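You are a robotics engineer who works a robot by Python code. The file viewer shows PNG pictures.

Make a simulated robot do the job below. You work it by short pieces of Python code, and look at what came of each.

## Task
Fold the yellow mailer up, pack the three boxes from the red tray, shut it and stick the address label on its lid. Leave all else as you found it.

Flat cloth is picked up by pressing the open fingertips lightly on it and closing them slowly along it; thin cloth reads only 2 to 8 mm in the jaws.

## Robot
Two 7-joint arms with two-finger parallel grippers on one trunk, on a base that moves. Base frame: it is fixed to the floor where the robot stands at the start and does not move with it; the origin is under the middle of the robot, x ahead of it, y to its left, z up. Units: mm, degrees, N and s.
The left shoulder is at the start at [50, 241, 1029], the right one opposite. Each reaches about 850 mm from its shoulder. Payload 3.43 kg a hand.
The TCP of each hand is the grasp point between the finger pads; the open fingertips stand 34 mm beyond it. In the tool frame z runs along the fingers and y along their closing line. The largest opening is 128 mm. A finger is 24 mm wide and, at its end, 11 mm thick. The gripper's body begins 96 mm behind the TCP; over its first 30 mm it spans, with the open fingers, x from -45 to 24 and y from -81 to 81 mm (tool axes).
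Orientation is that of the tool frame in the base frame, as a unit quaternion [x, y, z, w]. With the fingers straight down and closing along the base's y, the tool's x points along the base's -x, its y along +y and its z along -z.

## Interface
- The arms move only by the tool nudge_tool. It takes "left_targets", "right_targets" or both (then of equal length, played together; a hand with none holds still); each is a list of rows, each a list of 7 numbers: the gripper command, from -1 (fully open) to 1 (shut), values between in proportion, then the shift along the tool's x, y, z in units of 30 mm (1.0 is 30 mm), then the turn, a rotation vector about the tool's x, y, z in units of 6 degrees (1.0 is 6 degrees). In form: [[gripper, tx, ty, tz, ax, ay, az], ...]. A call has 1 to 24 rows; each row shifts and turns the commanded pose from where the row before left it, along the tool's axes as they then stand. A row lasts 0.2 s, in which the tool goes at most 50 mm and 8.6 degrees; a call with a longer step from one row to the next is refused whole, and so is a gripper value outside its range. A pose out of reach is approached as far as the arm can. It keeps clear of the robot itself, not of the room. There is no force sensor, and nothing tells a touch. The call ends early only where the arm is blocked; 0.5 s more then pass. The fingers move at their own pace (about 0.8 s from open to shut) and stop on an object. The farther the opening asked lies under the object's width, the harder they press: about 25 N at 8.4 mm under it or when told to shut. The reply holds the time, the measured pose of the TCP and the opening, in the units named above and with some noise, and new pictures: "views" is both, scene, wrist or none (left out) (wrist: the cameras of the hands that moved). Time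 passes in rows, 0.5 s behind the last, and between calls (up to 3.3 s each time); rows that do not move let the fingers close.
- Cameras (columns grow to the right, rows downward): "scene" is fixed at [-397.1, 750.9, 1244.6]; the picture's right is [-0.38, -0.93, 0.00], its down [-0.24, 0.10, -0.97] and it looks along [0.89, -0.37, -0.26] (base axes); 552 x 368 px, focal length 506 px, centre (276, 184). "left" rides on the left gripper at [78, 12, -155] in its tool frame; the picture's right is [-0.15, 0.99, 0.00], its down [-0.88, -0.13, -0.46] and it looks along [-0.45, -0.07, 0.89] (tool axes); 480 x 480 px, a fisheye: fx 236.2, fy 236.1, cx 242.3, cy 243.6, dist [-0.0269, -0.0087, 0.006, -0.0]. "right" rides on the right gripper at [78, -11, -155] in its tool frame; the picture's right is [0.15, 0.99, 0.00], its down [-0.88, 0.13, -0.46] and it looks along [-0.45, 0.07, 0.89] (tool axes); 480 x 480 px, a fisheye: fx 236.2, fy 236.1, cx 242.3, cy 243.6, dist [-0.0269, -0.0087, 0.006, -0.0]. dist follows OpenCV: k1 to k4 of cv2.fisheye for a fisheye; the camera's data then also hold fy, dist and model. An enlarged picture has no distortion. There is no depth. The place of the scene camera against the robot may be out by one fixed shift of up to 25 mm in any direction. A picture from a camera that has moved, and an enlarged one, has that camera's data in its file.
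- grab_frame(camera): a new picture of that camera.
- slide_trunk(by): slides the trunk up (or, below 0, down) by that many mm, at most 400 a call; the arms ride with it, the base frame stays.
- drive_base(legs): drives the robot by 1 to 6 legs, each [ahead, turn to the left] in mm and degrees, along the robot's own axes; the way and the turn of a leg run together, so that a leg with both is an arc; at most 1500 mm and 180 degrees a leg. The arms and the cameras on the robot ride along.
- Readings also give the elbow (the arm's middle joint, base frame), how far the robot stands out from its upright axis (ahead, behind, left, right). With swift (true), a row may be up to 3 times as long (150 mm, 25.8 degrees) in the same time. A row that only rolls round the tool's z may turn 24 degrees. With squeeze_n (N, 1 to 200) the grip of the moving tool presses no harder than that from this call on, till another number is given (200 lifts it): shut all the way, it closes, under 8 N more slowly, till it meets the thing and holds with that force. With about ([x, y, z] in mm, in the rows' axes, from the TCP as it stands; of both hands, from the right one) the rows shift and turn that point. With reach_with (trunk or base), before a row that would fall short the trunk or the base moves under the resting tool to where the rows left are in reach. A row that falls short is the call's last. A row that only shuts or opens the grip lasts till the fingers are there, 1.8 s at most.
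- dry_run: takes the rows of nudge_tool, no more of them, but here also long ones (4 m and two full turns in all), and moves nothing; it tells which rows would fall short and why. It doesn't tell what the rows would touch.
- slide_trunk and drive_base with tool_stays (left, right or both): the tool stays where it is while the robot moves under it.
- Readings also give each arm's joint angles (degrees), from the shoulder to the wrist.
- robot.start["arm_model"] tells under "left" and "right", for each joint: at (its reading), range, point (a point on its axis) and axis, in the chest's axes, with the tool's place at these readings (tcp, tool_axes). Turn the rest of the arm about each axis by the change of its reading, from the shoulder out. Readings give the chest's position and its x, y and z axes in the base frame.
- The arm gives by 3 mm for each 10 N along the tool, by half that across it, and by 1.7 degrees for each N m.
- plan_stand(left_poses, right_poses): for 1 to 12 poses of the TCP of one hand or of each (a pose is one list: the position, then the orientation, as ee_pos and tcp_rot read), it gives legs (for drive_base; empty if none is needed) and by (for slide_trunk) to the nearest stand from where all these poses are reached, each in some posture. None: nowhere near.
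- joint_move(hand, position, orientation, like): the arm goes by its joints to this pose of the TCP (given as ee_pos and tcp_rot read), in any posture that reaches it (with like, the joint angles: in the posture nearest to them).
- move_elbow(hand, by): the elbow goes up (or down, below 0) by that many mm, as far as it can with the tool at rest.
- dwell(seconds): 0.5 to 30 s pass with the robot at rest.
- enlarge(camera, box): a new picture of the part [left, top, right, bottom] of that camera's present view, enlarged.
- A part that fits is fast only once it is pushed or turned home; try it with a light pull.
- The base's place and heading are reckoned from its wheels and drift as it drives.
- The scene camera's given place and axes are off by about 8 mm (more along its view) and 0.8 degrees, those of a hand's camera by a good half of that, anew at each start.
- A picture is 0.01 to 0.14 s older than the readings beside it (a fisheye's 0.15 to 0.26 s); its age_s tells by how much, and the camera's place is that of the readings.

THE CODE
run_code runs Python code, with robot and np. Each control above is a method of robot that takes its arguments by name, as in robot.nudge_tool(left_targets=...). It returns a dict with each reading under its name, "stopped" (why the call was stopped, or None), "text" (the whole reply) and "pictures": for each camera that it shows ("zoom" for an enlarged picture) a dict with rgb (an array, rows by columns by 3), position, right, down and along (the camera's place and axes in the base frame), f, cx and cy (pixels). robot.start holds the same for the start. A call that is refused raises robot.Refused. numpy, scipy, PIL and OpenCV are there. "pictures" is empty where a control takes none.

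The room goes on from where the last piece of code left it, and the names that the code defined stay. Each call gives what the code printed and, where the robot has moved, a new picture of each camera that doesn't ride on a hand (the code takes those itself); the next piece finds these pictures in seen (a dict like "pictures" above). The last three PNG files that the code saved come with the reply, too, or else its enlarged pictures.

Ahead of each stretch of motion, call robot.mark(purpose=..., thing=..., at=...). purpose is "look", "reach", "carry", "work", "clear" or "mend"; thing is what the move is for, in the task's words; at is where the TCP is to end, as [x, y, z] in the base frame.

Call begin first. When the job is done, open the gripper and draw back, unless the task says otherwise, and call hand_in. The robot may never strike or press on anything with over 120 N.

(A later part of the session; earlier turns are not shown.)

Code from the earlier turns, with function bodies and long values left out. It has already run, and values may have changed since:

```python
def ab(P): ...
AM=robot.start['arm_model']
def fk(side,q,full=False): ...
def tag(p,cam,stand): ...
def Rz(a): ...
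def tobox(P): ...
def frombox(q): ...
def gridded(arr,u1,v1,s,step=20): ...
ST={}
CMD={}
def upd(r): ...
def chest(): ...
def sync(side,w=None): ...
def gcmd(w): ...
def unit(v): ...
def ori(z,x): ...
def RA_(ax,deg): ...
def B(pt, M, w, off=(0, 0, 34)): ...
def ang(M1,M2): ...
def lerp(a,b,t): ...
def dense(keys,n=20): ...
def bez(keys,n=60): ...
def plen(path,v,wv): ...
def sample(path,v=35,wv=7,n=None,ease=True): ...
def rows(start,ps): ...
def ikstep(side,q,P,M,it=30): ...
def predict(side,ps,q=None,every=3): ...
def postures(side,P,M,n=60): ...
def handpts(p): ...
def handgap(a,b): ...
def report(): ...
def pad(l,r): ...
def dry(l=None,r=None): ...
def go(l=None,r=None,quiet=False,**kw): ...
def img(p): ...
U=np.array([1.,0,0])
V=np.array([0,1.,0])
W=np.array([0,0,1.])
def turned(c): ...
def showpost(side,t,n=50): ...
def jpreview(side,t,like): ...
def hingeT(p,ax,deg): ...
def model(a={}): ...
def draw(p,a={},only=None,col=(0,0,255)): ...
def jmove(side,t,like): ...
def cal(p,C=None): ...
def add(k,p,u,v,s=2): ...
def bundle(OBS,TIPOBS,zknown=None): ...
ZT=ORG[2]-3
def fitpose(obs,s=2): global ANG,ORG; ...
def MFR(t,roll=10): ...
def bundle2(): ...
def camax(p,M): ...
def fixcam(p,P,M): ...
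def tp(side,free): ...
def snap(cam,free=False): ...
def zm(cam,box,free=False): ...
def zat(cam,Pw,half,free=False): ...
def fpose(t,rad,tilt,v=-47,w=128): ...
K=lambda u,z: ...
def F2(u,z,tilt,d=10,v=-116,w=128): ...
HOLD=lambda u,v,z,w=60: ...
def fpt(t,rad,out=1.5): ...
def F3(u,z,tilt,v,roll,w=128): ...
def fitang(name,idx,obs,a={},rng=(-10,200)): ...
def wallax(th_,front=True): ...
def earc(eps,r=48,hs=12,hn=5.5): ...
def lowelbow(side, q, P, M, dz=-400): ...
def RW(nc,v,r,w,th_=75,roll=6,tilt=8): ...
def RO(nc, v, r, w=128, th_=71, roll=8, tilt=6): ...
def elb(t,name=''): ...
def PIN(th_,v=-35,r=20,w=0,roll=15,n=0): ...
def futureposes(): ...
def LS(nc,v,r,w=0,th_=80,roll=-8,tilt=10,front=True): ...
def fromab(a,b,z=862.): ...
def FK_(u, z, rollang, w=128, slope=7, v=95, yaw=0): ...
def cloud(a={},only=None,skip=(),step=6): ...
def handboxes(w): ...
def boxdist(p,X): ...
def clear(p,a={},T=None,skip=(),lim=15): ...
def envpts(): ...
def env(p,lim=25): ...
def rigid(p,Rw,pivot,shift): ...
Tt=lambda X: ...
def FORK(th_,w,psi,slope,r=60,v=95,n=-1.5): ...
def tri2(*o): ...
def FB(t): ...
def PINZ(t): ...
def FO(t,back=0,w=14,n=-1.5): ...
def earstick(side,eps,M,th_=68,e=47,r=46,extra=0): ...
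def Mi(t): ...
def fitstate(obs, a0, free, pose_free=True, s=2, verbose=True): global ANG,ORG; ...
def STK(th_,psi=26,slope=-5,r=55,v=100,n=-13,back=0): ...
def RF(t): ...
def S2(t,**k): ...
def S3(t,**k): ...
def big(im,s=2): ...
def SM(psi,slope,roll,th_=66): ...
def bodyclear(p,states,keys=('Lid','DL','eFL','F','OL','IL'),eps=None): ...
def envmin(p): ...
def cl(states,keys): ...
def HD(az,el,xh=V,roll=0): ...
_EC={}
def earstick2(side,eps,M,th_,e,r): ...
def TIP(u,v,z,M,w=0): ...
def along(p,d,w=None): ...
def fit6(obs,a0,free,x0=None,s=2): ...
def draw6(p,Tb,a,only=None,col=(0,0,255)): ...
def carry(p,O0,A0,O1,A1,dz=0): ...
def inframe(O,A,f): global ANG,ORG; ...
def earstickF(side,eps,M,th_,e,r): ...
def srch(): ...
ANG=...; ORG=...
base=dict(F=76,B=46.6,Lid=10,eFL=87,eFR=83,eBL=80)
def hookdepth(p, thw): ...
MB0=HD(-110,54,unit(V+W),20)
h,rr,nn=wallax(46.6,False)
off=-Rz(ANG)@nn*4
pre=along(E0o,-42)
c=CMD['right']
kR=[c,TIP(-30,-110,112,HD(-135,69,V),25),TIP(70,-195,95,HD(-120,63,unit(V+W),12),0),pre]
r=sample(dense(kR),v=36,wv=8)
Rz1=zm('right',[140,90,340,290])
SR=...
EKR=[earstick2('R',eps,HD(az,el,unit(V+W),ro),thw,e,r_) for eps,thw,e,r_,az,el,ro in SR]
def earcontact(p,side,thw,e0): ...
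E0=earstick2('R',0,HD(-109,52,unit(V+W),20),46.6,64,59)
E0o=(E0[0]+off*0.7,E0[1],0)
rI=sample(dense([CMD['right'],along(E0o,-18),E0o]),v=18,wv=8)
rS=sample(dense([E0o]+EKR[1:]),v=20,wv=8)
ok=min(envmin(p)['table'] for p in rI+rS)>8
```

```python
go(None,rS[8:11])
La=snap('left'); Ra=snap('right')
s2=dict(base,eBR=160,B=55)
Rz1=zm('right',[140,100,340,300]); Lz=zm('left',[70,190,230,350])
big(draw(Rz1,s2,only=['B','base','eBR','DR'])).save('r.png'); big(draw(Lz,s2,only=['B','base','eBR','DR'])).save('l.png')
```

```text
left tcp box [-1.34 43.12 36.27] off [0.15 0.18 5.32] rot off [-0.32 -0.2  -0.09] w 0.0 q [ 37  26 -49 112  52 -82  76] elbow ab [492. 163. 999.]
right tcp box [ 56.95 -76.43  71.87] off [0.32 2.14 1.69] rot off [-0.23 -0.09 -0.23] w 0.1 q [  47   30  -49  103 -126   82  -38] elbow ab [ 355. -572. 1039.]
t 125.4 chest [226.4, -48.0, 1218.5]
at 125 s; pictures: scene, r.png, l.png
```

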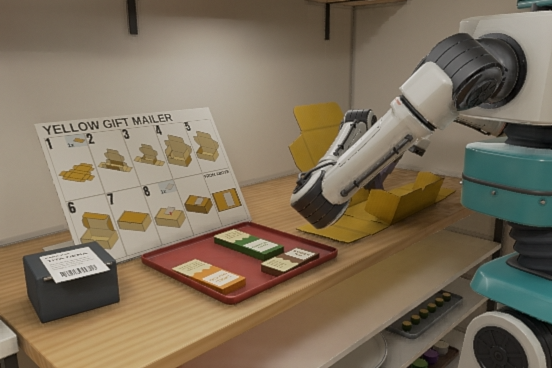

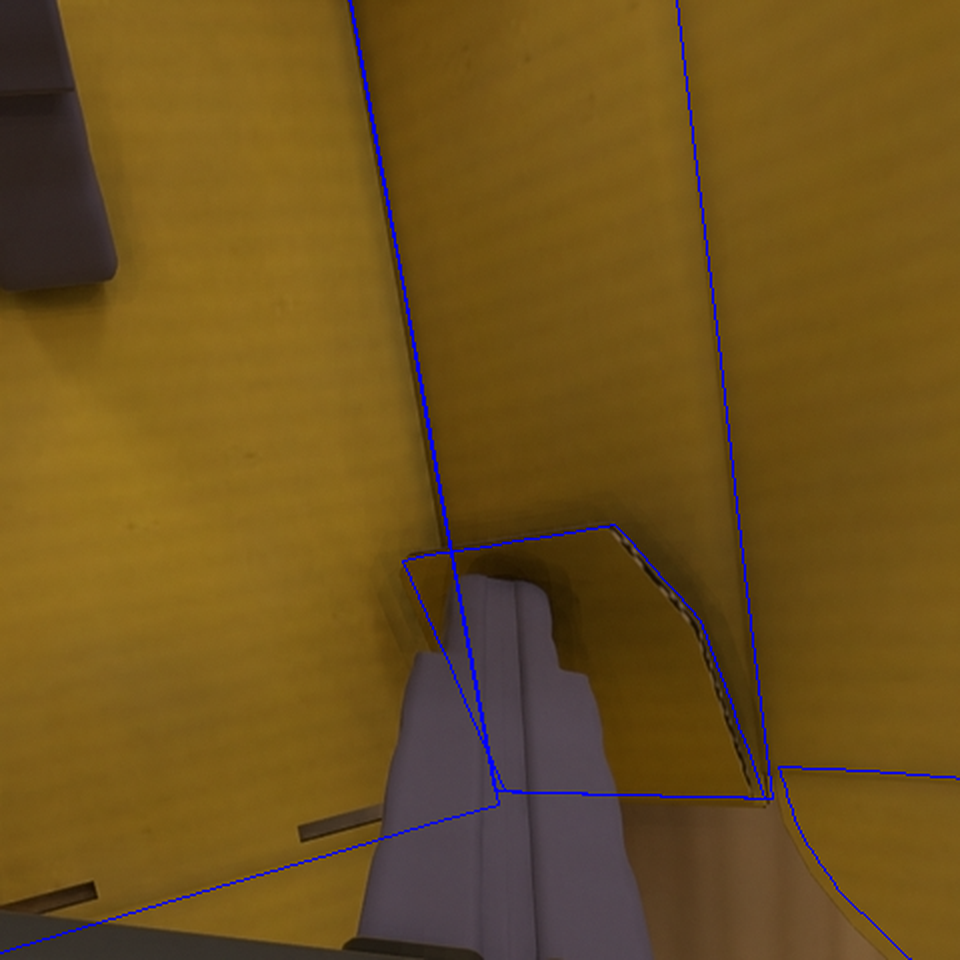

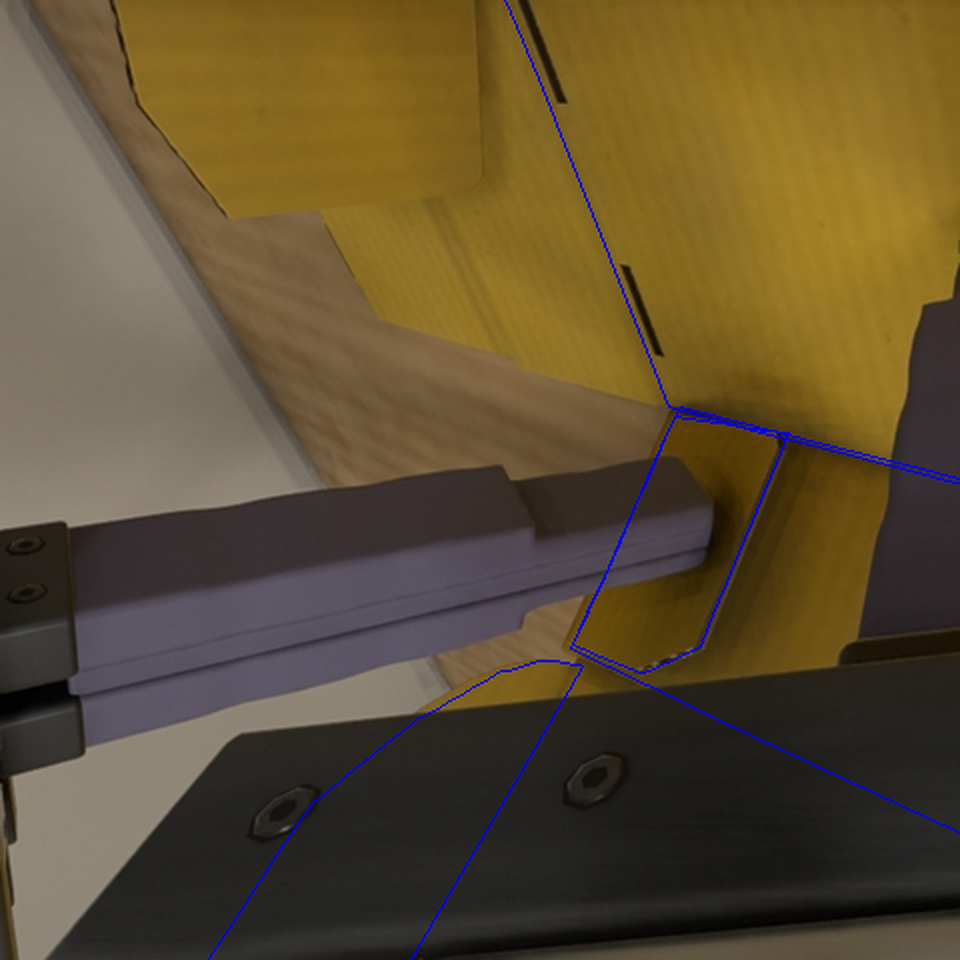

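```python
qR=np.array(ST['right_joint angles'],float); qL=np.array(ST['left_joint angles'],float)
def family(side,q,P,M,step=2.0):
    # all postures along the null space
    q,e,pts=ikstep(side,q,P,M,80); rg=np.array(AM[side]['range']); out=[(q.copy(),e,pts)]
    for sg in(1,-1):
        q2=q.copy(); prev=None
        for _ in range(60):
            p,m,ps,axs=fk(side,q2,True)
            J=np.array([np.concatenate([np.cross(a,p-o)/300,a]) for a,o in zip(axs,ps)]).T
            nl=np.linalg.svd(J)[2][-1]
            if prev is None: nl=nl*sg
            elif nl@prev<0: nl=-nl
            prev=nl; q3=q2+nl*step*2
            if (q3>rg[:,1]).any() or (q3<rg[:,0]).any(): break
            q2,e,pts=ikstep(side,q3,P,M,8); out.append((q2.copy(),e,pts))
    return out
def bestpost(side,q,p):
    f=[x for x in family(side,q,p[0],p[1]) if x[1]<1 and (side=='left' or ab(x[2][3])[1]>-640)]
    if not f: return None
    x=min(f,key=lambda x:abs(x[0][5])); y=f[0]
    return np.round(y[0]).astype(int).tolist(),np.round(ab(y[2][3])).tolist(),'| best',np.round(x[0]).astype(int).tolist(),np.round(ab(x[2][3])).tolist()
for a_,b_,an in [(612,-262,28.5),(612,-200,27),(612,-160,25),(580,-180,25)]:
    print('==',a_,b_,an)
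    def f():
        for el in (90,80,70):
            print(' R ears el',el,bestpost('right',qR,TIP(0,-120,75,HD(-90,el,V),60)))
        print(' L vert',bestpost('left',qL,TIP(-15,118,40,HD(90,90,-U),10)))
        print(' L vert hi',bestpost('left',qL,TIP(-15,118,85,HD(90,90,-U),10)))
        print(' L 45',bestpost('left',qL,TIP(-15,120,90,HD(90,45,-U),50)))
        print(' L 45 out',bestpost('left',qL,TIP(-15,215,70,HD(90,45,-U),0)))
    inframe(fromab(a_,b_,862),an,f)
```

```text
== 612 -262 28.5
 R ears el 90 ([75, 32, -73, 96, -101, 100, -45], [407.0, -589.0, 1156.0], '| best', [126, 14, -146, 96, -48, 50, -58], [414.0, -507.0, 1385.0])
 R ears el 80 ([67, 35, -61, 95, -100, 100, -52], [386.0, -599.0, 1123.0], '| best', [125, 21, -146, 94, -41, 49, -70], [402.0, -541.0, 1372.0])
 R ears el 70 ([59, 36, -49, 92, -98, 100, -59], [368.0, -601.0, 1094.0], '| best', [122, 27, -147, 92, -30, 49, -83], [393.0, -567.0, 1356.0])
 L vert ([69, 28, -76, 110, 74, -100, 94], [573.0, 151.0, 1123.0], '| best', [129, 4, -146, 110, 129, -38, 81], [534.0, 40.0, 1399.0])
 L vert hi ([78, 28, -77, 110, 82, -100, 96], [584.0, 151.0, 1165.0], '| best', [136, 4, -146, 110, 139, -41, 73], [507.0, 45.0, 1432.0])
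 L 45 ([23, 50, -28, 127, 79, -71, 66], [432.0, 288.0, 1035.0], '| best', [122, 54, -146, 127, 118, -14, 53], [504.0, 286.0, 1307.0])
 L 45 out ([2, 72, -14, 126, 98, -56, 46], [372.0, 365.0, 1118.0], '| best', [121, 80, -145, 126, 118, -33, 35], [413.0, 367.0, 1237.0])
== 612 -200 27
 R ears el 90 ([76, 24, -75, 95, -102, 100, -36], [434.0, -555.0, 1156.0], '| best', [128, 3, -146, 95, -39, 47, -55], [426.0, -448.0, 1399.0])
 R ears el 80 ([67, 28, -63, 96, -102, 100, -42], [410.0, -569.0, 1117.0], '| best', [126, 12, -146, 96, -35, 44, -64], [418.0, -492.0, 1388.0])
 R ears el 70 ([58, 29, -50, 95, -102, 100, -49], [387.0, -572.0, 1081.0], '| best', [124, 19, -146, 95, -27, 42, -76], [410.0, -531.0, 1370.0])
 L vert ([66, 39, -72, 117, 75, -100, 87], [552.0, 212.0, 1122.0], '| best', [127, 19, -145, 117, 114, -42, 83], [545.0, 120.0, 1386.0])
 L vert hi ([76, 40, -75, 118, 83, -100, 90], [563.0, 212.0, 1164.0], '| best', [136, 18, -147, 118, 125, -44, 75], [517.0, 120.0, 1423.0])
 L 45 ([14, 62, -19, 126, 92, -66, 53], [400.0, 336.0, 1077.0], '| best', [124, 71, -145, 126, 123, -29, 37], [448.0, 345.0, 1267.0])
 L 45 out ([-26, 79, 12, 121, 113, -56, 28], [346.0, 383.0, 1161.0], '| best', [-65, 88, 46, 121, 122, -48, 22], [360.0, 386.0, 1206.0])
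== 612 -160 25
 R ears el 90 ([77, 19, -77, 94, -102, 100, -29], [449.0, -529.0, 1156.0], '| best', [130, -3, -146, 94, -34, 45, -51], [429.0, -411.0, 1404.0])
 R ears el 80 ([67, 23, -64, 97, -104, 100, -35], [425.0, -546.0, 1113.0], '| best', [128, 4, -147, 97, -29, 40, -61], [425.0, -454.0, 1398.0])
 R ears el 70 ([57, 24, -51, 98, -105, 100, -42], [399.0, -551.0, 1072.0], '| best', [125, 13, -146, 98, -24, 38, -71], [419.0, -501.0, 1381.0])
 L vert ([63, 47, -68, 120, 75, -100, 81], [532.0, 248.0, 1122.0], '| best', [127, 29, -146, 120, 107, -46, 80], [540.0, 171.0, 1374.0])
 L vert hi ([74, 48, -73, 121, 84, -100, 83], [543.0, 249.0, 1164.0], '| best', [135, 30, -145, 121, 115, -50, 75], [519.0, 181.0, 1400.0])
 L 45 ([8, 69, -13, 122, 102, -65, 42], [383.0, 358.0, 1108.0], '| best', [125, 79, -144, 122, 126, -39, 27], [415.0, 365.0, 1244.0])
 L 45 out ([-28, 74, 20, 114, 115, -67, 20], [332.0, 382.0, 1141.0], '| best', [-65, 85, 48, 114, 126, -56, 13], [347.0, 388.0, 1200.0])
== 580 -180 25
 R ears el 90 ([76, 25, -77, 104, -100, 100, -26], [432.0, -557.0, 1156.0], '| best', [133, 1, -146, 104, -39, 42, -47], [415.0, -434.0, 1417.0])
 R ears el 80 ([66, 29, -64, 105, -102, 100, -32], [403.0, -574.0, 1111.0], '| best', [130, 11, -146, 105, -37, 38, -55], [408.0, -486.0, 1404.0])
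 R ears el 70 ([54, 31, -50, 106, -102, 100, -40], [374.0, -578.0, 1069.0], '| best', [128, 19, -147, 106, -30, 36, -68], [399.0, -529.0, 1387.0])
 L vert ([64, 44, -72, 124, 75, -100, 89], [540.0, 234.0, 1122.0], '| best', [129, 23, -146, 124, 107, -42, 88], [539.0, 142.0, 1388.0])
 L vert hi ([75, 45, -75, 125, 84, -100, 91], [552.0, 234.0, 1164.0], '| best', [137, 24, -145, 125, 117, -45, 80], [513.0, 151.0, 1419.0])
 L 45 ([4, 71, -13, 130, 99, -61, 48], [376.0, 362.0, 1115.0], '| best', [126, 80, -147, 130, 118, -35, 37], [412.0, 367.0, 1243.0])
 L 45 out ([4, 104, -34, 122, 143, -40, 1], [364.0, 378.0, 1281.0], '| best', [-14, 114, -24, 122, 163, -34, -16], [393.0, 354.0, 1328.0])
at 125 s; pictures: none, as the robot has not moved
```

```python
kp=lerp(rS[10],rS[11],0.92)
pin=PIN(69,v=-25,r=20,w=38,roll=15)
pre=along(pin,-78)
kR=[kp,earstick2('R',140,HD(-145,60,unit(V+W),2),54,59,32),earstick2('R',112,HD(-140,60,unit(V+W),6),54,58,40),earstick2('R',90,HD(-138,62,unit(V+W),6),52,56,56),TIP(48,-128,118,HD(-140,66,V),0),TIP(-30,-80,120,HD(-143,66,V),20),pre]
r=[kp]+sample(dense(kR),v=30,wv=8)
st=dict(base,B=50,eBR=85)
for p in r+[along(pin,-40),pin]: print(np.round(tobox(p[0]+p[1][:,2]*34)),round(p[2]),clear(p,st,lim=20),env(p,20),round(handgap(CMD['left'],p)))
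predict('right',r+[along(pin,-40),pin],every=2)
```

```text
[ 78. -63.  33.] 0 ['B/f+ 13'] [] 59
[ 68. -72.  42.] 0 ['eBR/f+thick 19'] [] 73
[ 56. -91.  56.] 0 ['eBR/f+thick 6'] [] 103
[  58. -116.   67.] 0 ['eBR/f+ -5'] [] 128
[  67. -133.   78.] 0 ['eBR/f- -2'] [] 148
[  60. -131.   93.] 0 ['eBR/f- 1'] [] 151
[  53. -129.  108.] 0 ['eBR/f+ 16'] [] 146
[  40. -123.  118.] 2 [] [] 136
[  16. -108.  119.] 8 [] [] 121
[ -9. -93. 119.] 15 [] [] 105
[-33. -79. 119.] 21 [] [] 91
[-58. -68. 110.] 26 [] [] 82
[-83. -57. 101.] 32 ['F/f- 14'] [] 81
[-102.  -49.   94.] 36 ['F/f- 16'] [] 86
[-111.  -45.   91.] 38 [] [] 90
[-98. -35.  56.] 38 ['F/f- 19'] [] 83
[-84. -25.  20.] 38 ['F/f- 19'] ['table 7'] 59
right 0 [  48   29  -50  100 -126   82  -39] err 0 elbow ab [ 362. -565. 1041.] wrist [ 593. -395. 1131.]
right 2 [  45   35  -45  106 -120   82  -37] err 0 elbow ab [ 336. -592. 1046.] wrist [ 570. -435. 1149.]
right 4 [  51   36  -42   98 -113   86  -45] err 0 elbow ab [ 346. -601. 1068.] wrist [ 598. -479. 1176.]
right 6 [  56   37  -44  101 -110   92  -55] err 0 elbow ab [ 356. -606. 1087.] wrist [ 590. -466. 1212.]
right 8 [  55   39  -44  112 -110   94  -52] err 0 elbow ab [ 347. -613. 1088.] wrist [ 552. -441. 1225.]
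right 10 [  52   41  -44  124 -111   96  -42] err 0 elbow ab [ 334. -618. 1080.] wrist [ 499. -412. 1224.]
right 12 [  46   44  -45  136 -115   95  -35] err 0 elbow ab [ 308. -626. 1068.] wrist [ 445. -396. 1204.]
right 14 [  43   46  -47  142 -118   94  -32] err 0 elbow ab [ 294. -628. 1061.] wrist [ 415. -387. 1193.]
right 16 [  36   41  -55  133 -132   86  -36] err 0 elbow ab [ 289. -607. 1029.] wrist [ 441. -365. 1123.]
at 125 s; pictures: none, as the robot has not moved
```

```python
robot.mark(purpose='work',thing='back right ear of the mailer',at=list(kp[0]))
go(None,r[:1])
Rz0=zm('right',[140,100,340,300]); big(draw(Rz0,dict(base,B=52,eBR=170),only=['B','eBR'])).save('s.png')
robot.mark(purpose='reach',thing='front wall of the mailer',at=list(pin[0]))
go(None,r[1:])
La=snap('left'); Ra=snap('right')
big(draw(Ra,st,only=['F','B','base','eBR','eFR','eBL','eFL','Lid'])).save('r.png'); big(draw(La,st,only=['F','B','base','eBR','eFR'])).save('l.png')
```

```text
left tcp box [-1.34 43.12 36.27] off [0.15 0.18 5.32] rot off [-0.21 -0.23 -0.09] w 0.0 q [ 37  26 -49 112  52 -82  76] elbow ab [492. 163. 999.]
right tcp box [ 64.17 -69.43  62.57] off [-0.45  2.69 -0.08] rot off [ 0.01 -0.27 -0.08] w 0.1 q [  48   28  -50  100 -126   82  -38] elbow ab [ 365. -568. 1040.]
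t 126.2 chest [226.4, -47.9, 1218.5]
left tcp box [-1.3  42.98 36.27] off [0.19 0.05 5.32] rot off [-0.45 -0.28 -0.08] w 0.0 q [ 37  26 -49 112  53 -82  76] elbow ab [491. 164. 999.]
right tcp box [-122.21  -53.83  121.77] off [0.23 0.16 0.6 ] rot off [-0.3  -0.2   0.05] w 40.9 q [  43   45  -47  142 -118   95  -32] elbow ab [ 297. -627. 1061.]
t 130.0 chest [226.5, -47.9, 1218.0]
at 130 s; pictures: scene, s.png, r.png, l.png
```

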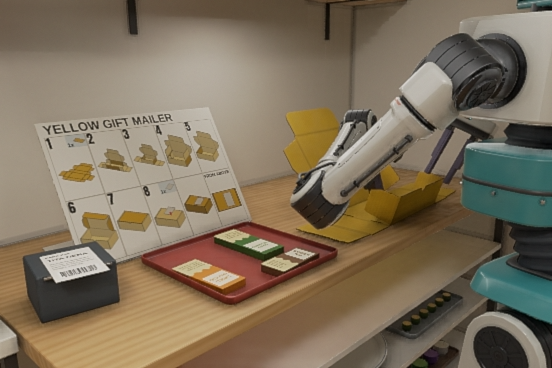

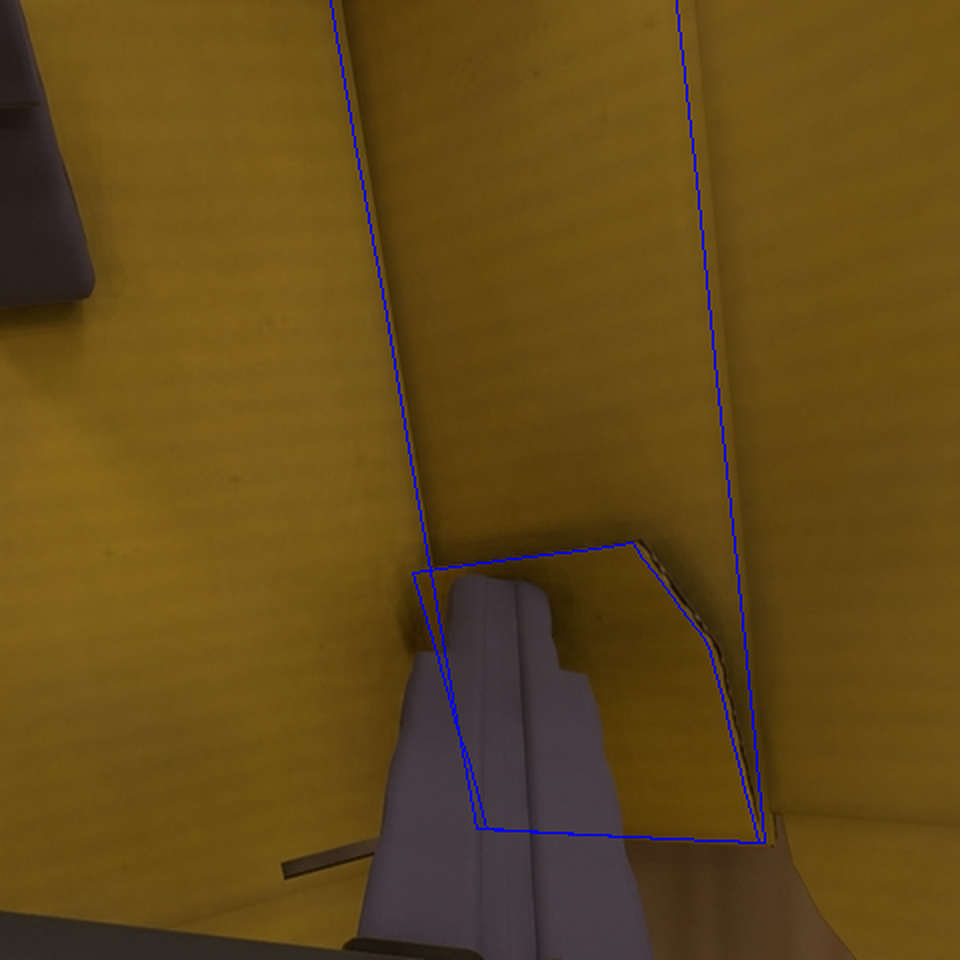

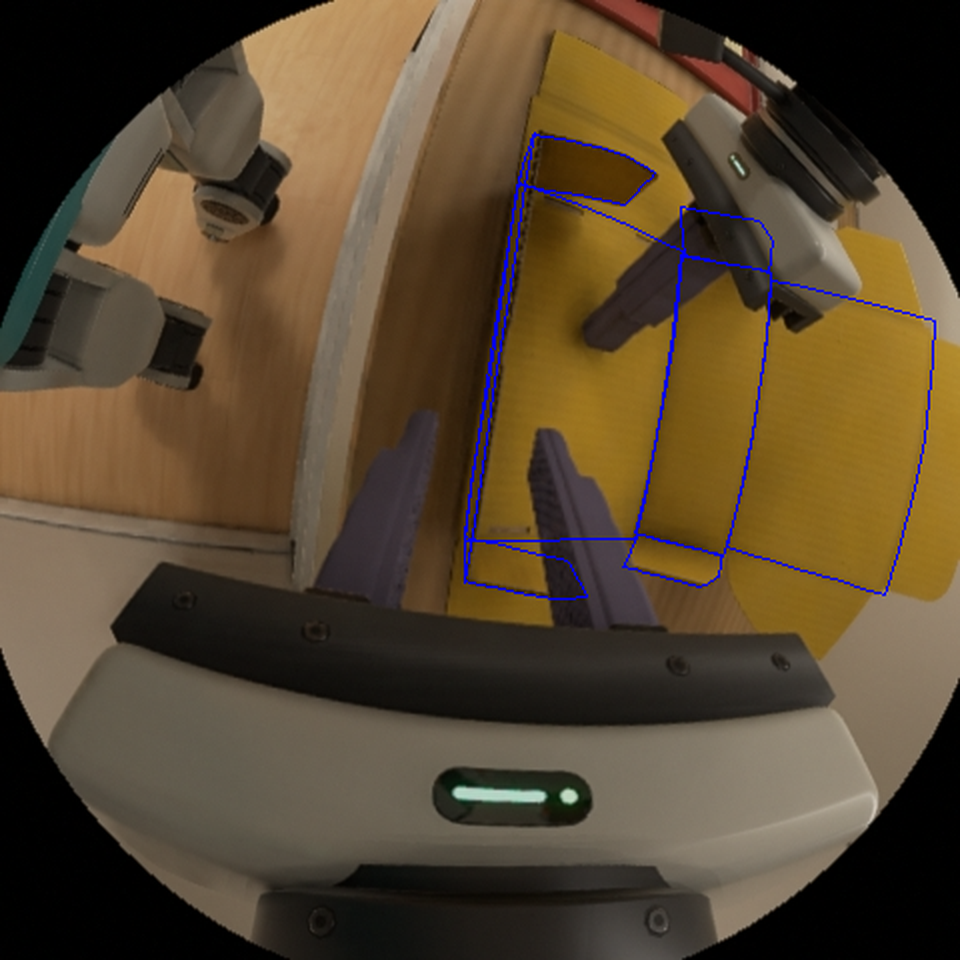

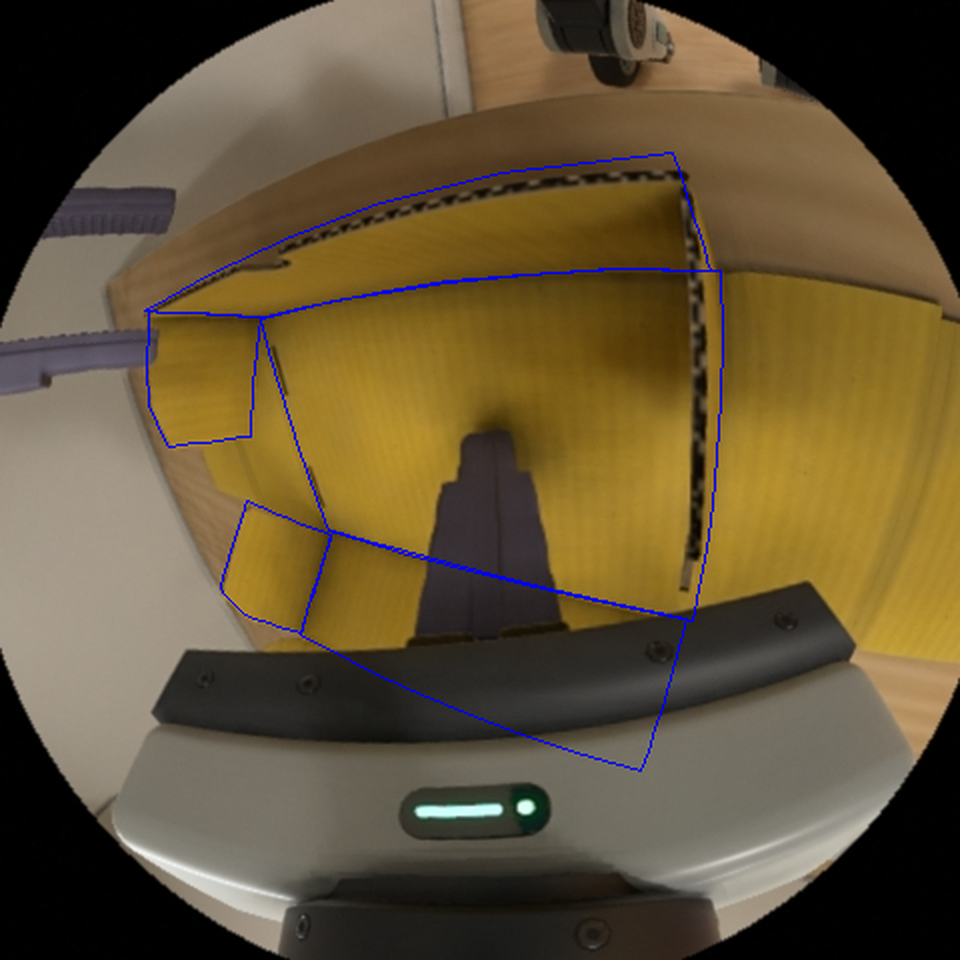

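```python
base=dict(F=71.5,B=50,Lid=9,eFL=87,eFR=83,eBL=80,eBR=85)
pin=PIN(71.5,v=-25,r=24,w=32,roll=15)
r=sample(dense([CMD['right'],along(pin,-35,36),pin]),v=26,wv=8)
r+=[(pin[0],pin[1],0)]
for p in r: print(np.round(tobox(p[0]+p[1][:,2]*34)),round(p[2]),clear(p,base,lim=14),env(p,20),round(handgap(CMD['left'],p)))
go(None,r)
print(ST['right_gripper_width'])
```

```text
[-106.  -42.   81.] 37 [] [] 87
[-98. -36.  63.] 36 [] [] 82
[-91. -31.  45.] 35 [] [] 75
[-86. -27.  31.] 33 [] ['table 19'] 66
[-84. -25.  24.] 32 [] ['table 13'] 61
[-84. -25.  24.] 0 ['F/f+thick -0'] ['table 18'] 61
left tcp box [-1.62 42.59 36.07] off [-0.14 -0.35  5.12] rot off [-0.34 -0.31 -0.07] w 0.0 q [ 37  26 -49 112  52 -82  76] elbow ab [491. 164. 999.]
right tcp box [-95.31 -34.08  55.27] off [-0.77 -0.28 -0.14] rot off [-0.02 -0.15 -0.26] w 2.7 q [  38   40  -55  132 -128   89  -36] elbow ab [ 304. -603. 1028.]
t 132.0 chest [226.5, -48.0, 1218.0]
2.7
at 132 s; pictures: scene
```

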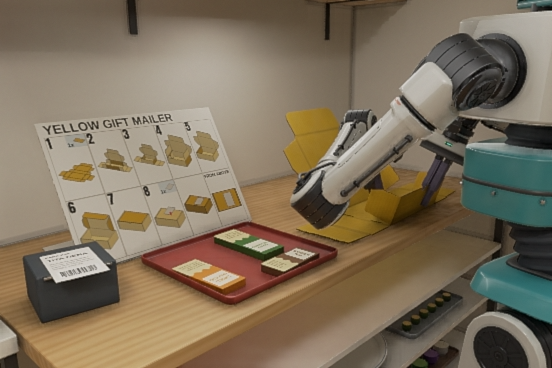

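```python
RP0=CMD['right']
def RT(f,roll):
    p=rigid(RP0,RA_(Rz(ANG)@V,f-71.5),frombox((-76.5,0,1.5)),np.zeros(3))
    return rigid(p,RA_(Rz(ANG)@U,roll),frombox((0,-121.5,0)),np.zeros(3))
def Troll(roll): 
    R_=RA_(U,roll); o=np.array([0,-121.5,0]); return lambda X:(X-o)@R_.T+o
M45=HD(90,46,-U); UL=-10
kL=[CMD['left'],TIP(-2,55,60,HD(94,58,-U)),TIP(-4,85,104,HD(92,55,-U)),TIP(-6,150,112,HD(90,52,-U)),TIP(-8,260,95,HD(90,48,-U)),TIP(UL,308,62,M45),TIP(UL,303,42,M45)]
l=sample(dense(kL),v=40,wv=8); n=len(l)
rl=np.interp(np.arange(n),[0,4,n-2],[0,0,8]); fl=np.interp(np.arange(n),[0,1,n-3],[71.5,71.5,83])
r=[RT(f,ro) for f,ro in zip(fl,rl)]
for p,q_,f,ro in zip(l,r,fl,rl): print(np.round(tobox(p[0]+p[1][:,2]*34)),round(ro,1),clear(p,dict(base,F=f),T=Troll(ro),lim=22),env(p,30),round(handgap(p,q_)))
ins=TIP(UL,270,14,M45); print(clear(ins,base,T=Troll(7),lim=22),env(ins,30))
predict('left',l+[ins],every=2); predict('right',r)
```

```text
[-1. 36. 21.] 0.0 ['base/f+ 12'] ['table 15'] 69
[-2. 53. 56.] 0.0 [] [] 89
[-3. 75. 89.] 0.0 [] [] 103
[ -5. 105. 106.] 0.0 [] [] 127
[ -6. 143. 111.] 0.0 [] [] 159
[ -7. 182. 107.] 1.6 [] [] 198
[ -7. 220. 101.] 3.2 [] [] 240
[ -8. 258.  95.] 4.8 [] [] 278
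[ -9. 290.  75.] 6.4 [] [] 306
[-10. 306.  55.] 8.0 ['IL/f- 20'] [] 321
[-10. 303.  42.] 8.0 ['IL/f- 18'] [] 317
['IL/f- 8'] ['table 6', 'tray/f+thick 29']
left 0 [ 37  28 -48 114  55 -84  77] err 0 elbow ab [ 491.  173. 1002.] wrist [ 590.  -89. 1112.]
left 2 [ 39  35 -39 122  66 -88  78] err 0 elbow ab [ 494.  208. 1024.] wrist [ 589.  -36. 1172.]
left 4 [ 30  48 -26 127  80 -84  70] err 0 elbow ab [ 455.  278. 1044.] wrist [ 588.   47. 1184.]
left 6 [  9  64  -8 128  94 -74  54] err 0 elbow ab [ 386.  346. 1085.] wrist [ 583.  134. 1166.]
left 8 [-21  65  18 122 102 -72  35] err 0 elbow ab [ 320.  366. 1092.] wrist [ 576.  213. 1130.]
left 10 [-24  61  18 119 101 -72  28] err 0 elbow ab [ 305.  361. 1078.] wrist [ 574.  229. 1095.]
left 11 [-17  61   5 119  96 -66  31] err 0 elbow ab [ 321.  354. 1068.] wrist [ 576.  196. 1067.]
right 0 [  38   40  -55  132 -128   89  -36] err 0 elbow ab [ 299. -604. 1031.] wrist [ 451. -364. 1131.]
right 3 [  40   38  -54  129 -124   91  -36] err 0 elbow ab [ 310. -599. 1033.] wrist [ 466. -364. 1135.]
right 6 [  42   38  -51  124 -116   92  -38] err 0 elbow ab [ 316. -599. 1037.] wrist [ 491. -378. 1142.]
right 9 [  41   39  -48  121 -109   91  -42] err 0 elbow ab [ 312. -603. 1039.] wrist [ 509. -401. 1144.]
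right 10 [  41   39  -48  121 -109   91  -42] err 0 elbow ab [ 312. -603. 1039.] wrist [ 509. -401. 1144.]
at 132 s; pictures: none, as the robot has not moved
```

```python
robot.mark(purpose='reach',thing='left side flap of the mailer',at=list(ins[0]))
go(l,r)
La=snap('left'); Ra=snap('right')
def Tw(roll):
    R_=Rz(ANG)@RA_(U,roll); o=np.array([0,-121.5,0]); return (R_, np.array([ORG[0],ORG[1],ZT])+Rz(ANG)@o-R_@o)
big(draw6(La,Tw(8),dict(base,F=83))).save('l.png'); big(draw6(Ra,Tw(8),dict(base,F=83))).save('r.png')
Sz=zat('scene',frombox((0,150,40)),60); big(draw6(Sz,Tw(8),dict(base,F=83),only=['OL','IL','base'])).save('s.png')
```

```text
left tcp box [ -8.48 325.85  64.57] off [ 1.52 -0.77 -1.89] rot off [-0.07 -0.19  0.04] w 0.0 q [-23  59  18 119  99 -74  28] elbow ab [ 302.  354. 1069.]
right tcp box [-85.1  -41.68  68.97] off [-1.67  1.04 -0.59] rot off [-0.4  -0.26  0.18] w 2.6 q [  42   39  -48  121 -109   91  -42] elbow ab [ 311. -603. 1038.]
t 135.2 chest [227.6, -48.3, 1218.2]
at 135 s; pictures: scene, l.png, r.png, s.png
```

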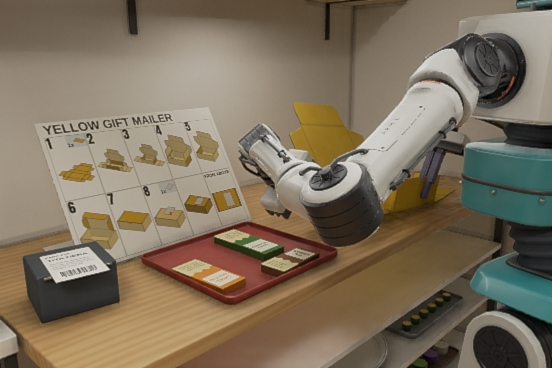

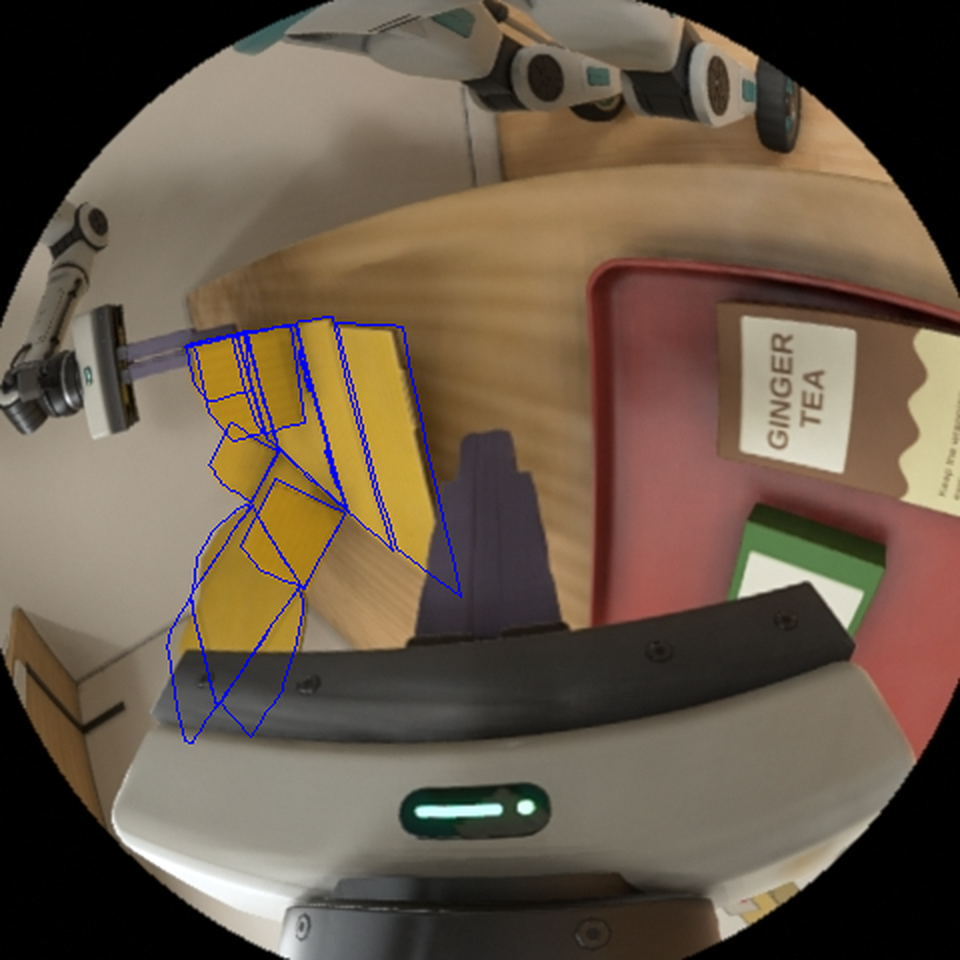

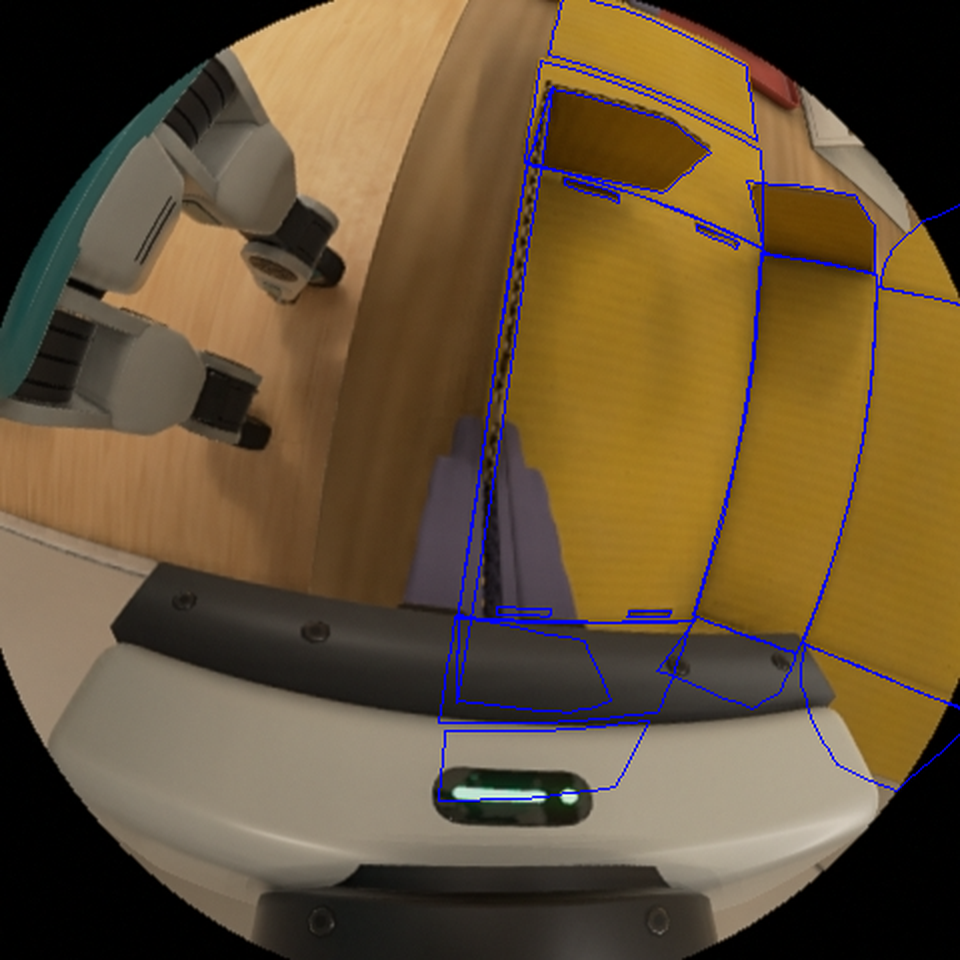

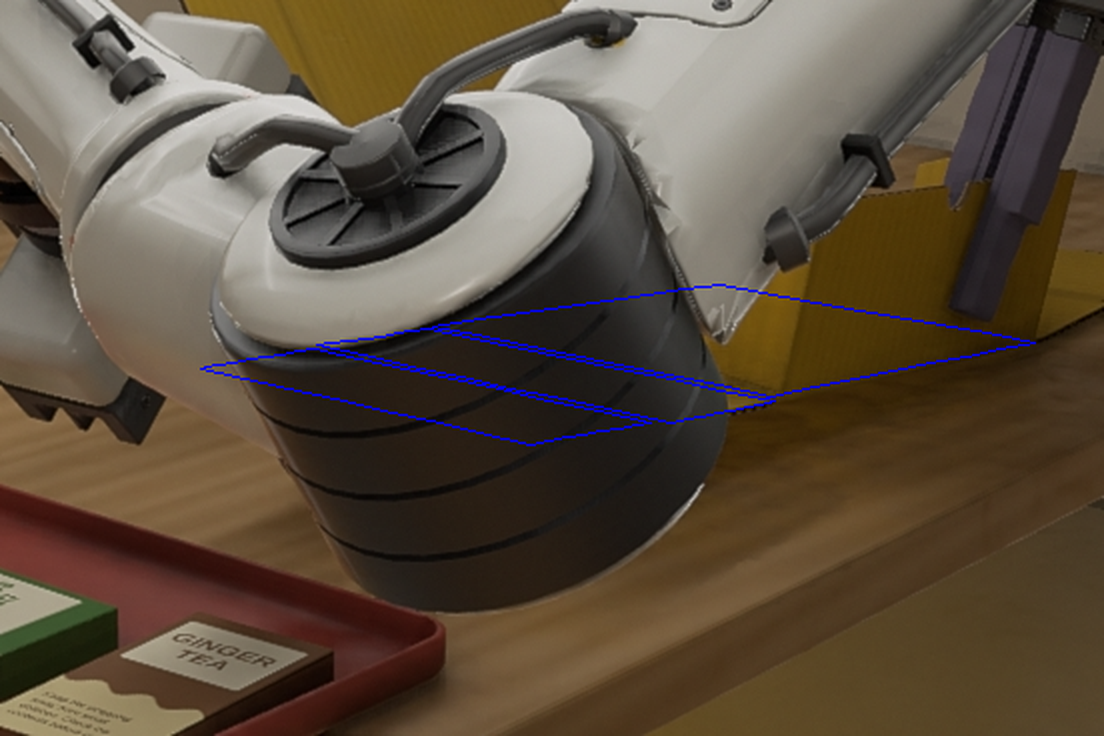

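```python
TRAY1=La
ins=TIP(UL,261,17,M45); up=TIP(UL,254,22,M45)
l=sample(dense([CMD['left'],TIP(UL,282,27,M45),ins]),v=16,wv=8); n0=len(l)
ts=np.linspace(0,1,6)[1:]; ts=ts*ts*(3-2*ts)
r=[CMD['right']]*n0+[RT(83-11*t,8*(1-t)) for t in ts]; l+=[lerp(ins,up,t) for t in ts]
for p in l[:n0]: print(np.round(tobox(p[0]+p[1][:,2]*34)),clear(p,base,T=Troll(8),lim=22),env(p,30))
go(l,r)
La=snap('left'); Ra=snap('right')
st=dict(base,OL=12,IL=12)
big(draw(La,st)).save('l.png'); big(draw(Ra,st)).save('r.png')
```

```text
[-10. 297.  38.] ['IL/f- 16'] []
[-10. 286.  30.] ['IL/f- 14'] ['table 22']
[-10. 274.  23.] ['IL/f- 10'] ['table 16']
[-10. 265.  19.] ['IL/f-thick 5'] ['table 11']
[-10. 261.  17.] ['IL/f-thick 0'] ['table 9']
left tcp box [ -9.94 278.16  44.47] off [ 0.06  0.54 -1.99] rot off [-0.   -0.1  -0.02] w 0.0 q [-13  57   3 120  92 -69  34] elbow ab [ 325.  340. 1050.]
right tcp box [-94.08 -32.24  56.87] off [-0.02  1.56  1.31] rot off [ 0.57 -0.01 -0.35] w 2.6 q [  38   39  -54  132 -128   89  -36] elbow ab [ 302. -600. 1028.]
t 137.6 chest [228.1, -48.8, 1219.7]
at 138 s; pictures: scene, l.png, r.png
```

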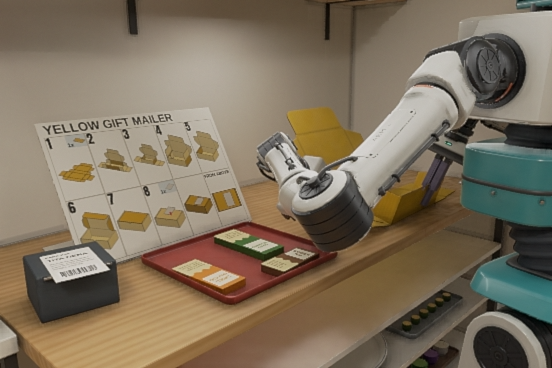

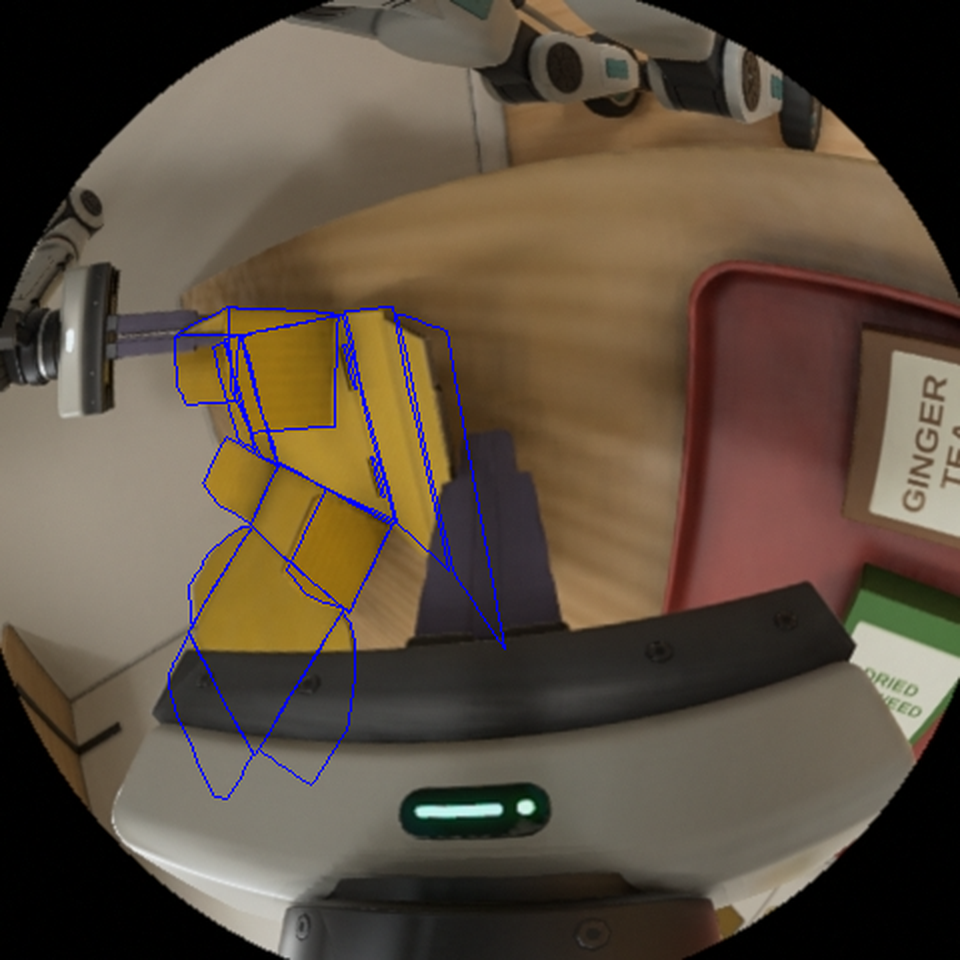

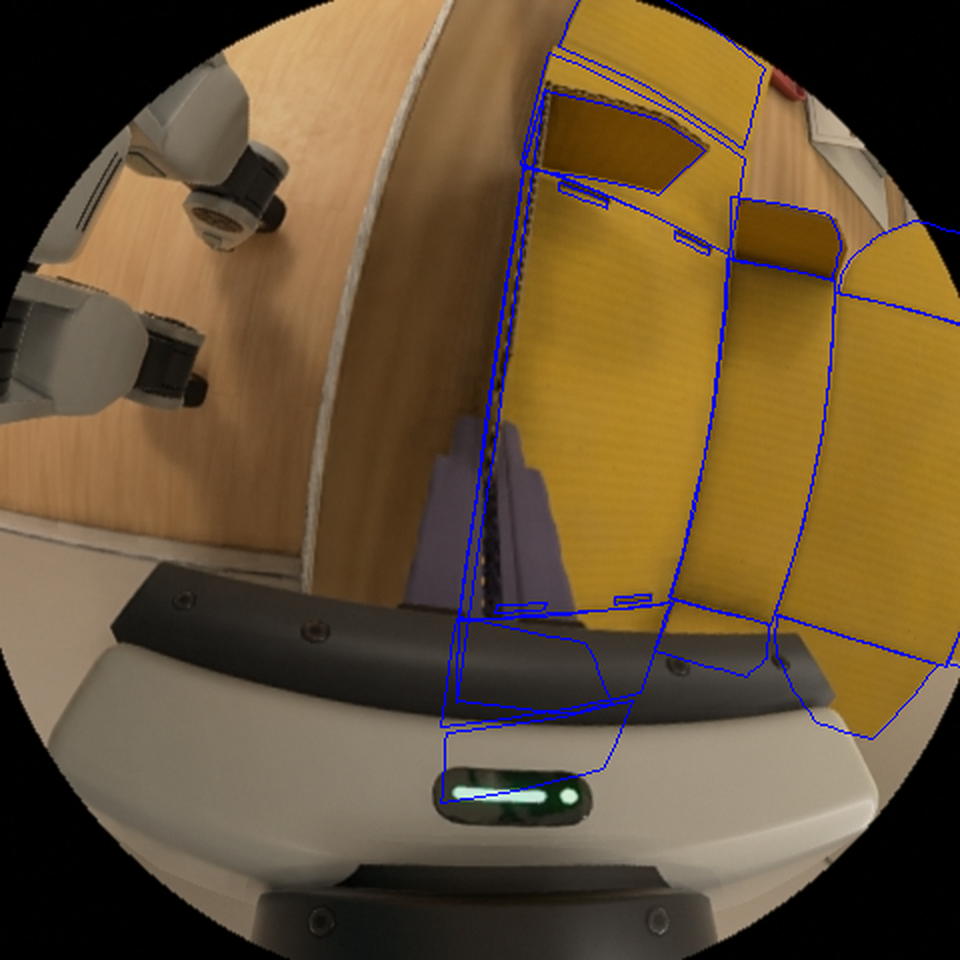

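```python
c=CMD['right']
r=[along(c,0,46),along(c,-10,46),along(c,-34,46),along(c,-60,46),(along(c,-78,46)[0]+Rz(ANG)@np.array([5,0,0]),c[1],46)]
predict('right',r,every=2)
robot.mark(purpose='clear',thing='front wall of the mailer',at=list(r[-1][0]))
go(None,r)
La=snap('left'); Ra=snap('right')
Lz=zm('left',[100,130,280,310])
st=dict(base,OL=17,IL=18)
big(draw(Lz,st)).save('l.png'); big(draw(Ra,st)).save('r.png')
```

```text
right 0 [  38   39  -54  132 -128   89  -36] err 0 elbow ab [ 301. -602. 1029.] wrist [ 453. -364. 1131.]
right 2 [  40   41  -51  135 -123   93  -34] err 0 elbow ab [ 304. -611. 1042.] wrist [ 444. -374. 1163.]
right 4 [  45   42  -46  138 -115   98  -32] err 0 elbow ab [ 313. -619. 1060.] wrist [ 436. -386. 1203.]
left tcp box [ -9.72 277.93  44.47] off [ 0.28  0.31 -1.99] rot off [-0.12  0.04 -0.05] w 0.0 q [-13  57   3 120  92 -69  34] elbow ab [ 326.  342. 1049.]
right tcp box [-111.92  -52.71  127.17] off [ 0.43  1.28 -0.05] rot off [-0.09 -0.03  0.13] w 46.4 q [  46   42  -46  138 -114   98  -32] elbow ab [ 317. -620. 1059.]
t 139.4 chest [228.2, -48.8, 1219.7]
at 139 s; pictures: scene, l.png, r.png
```

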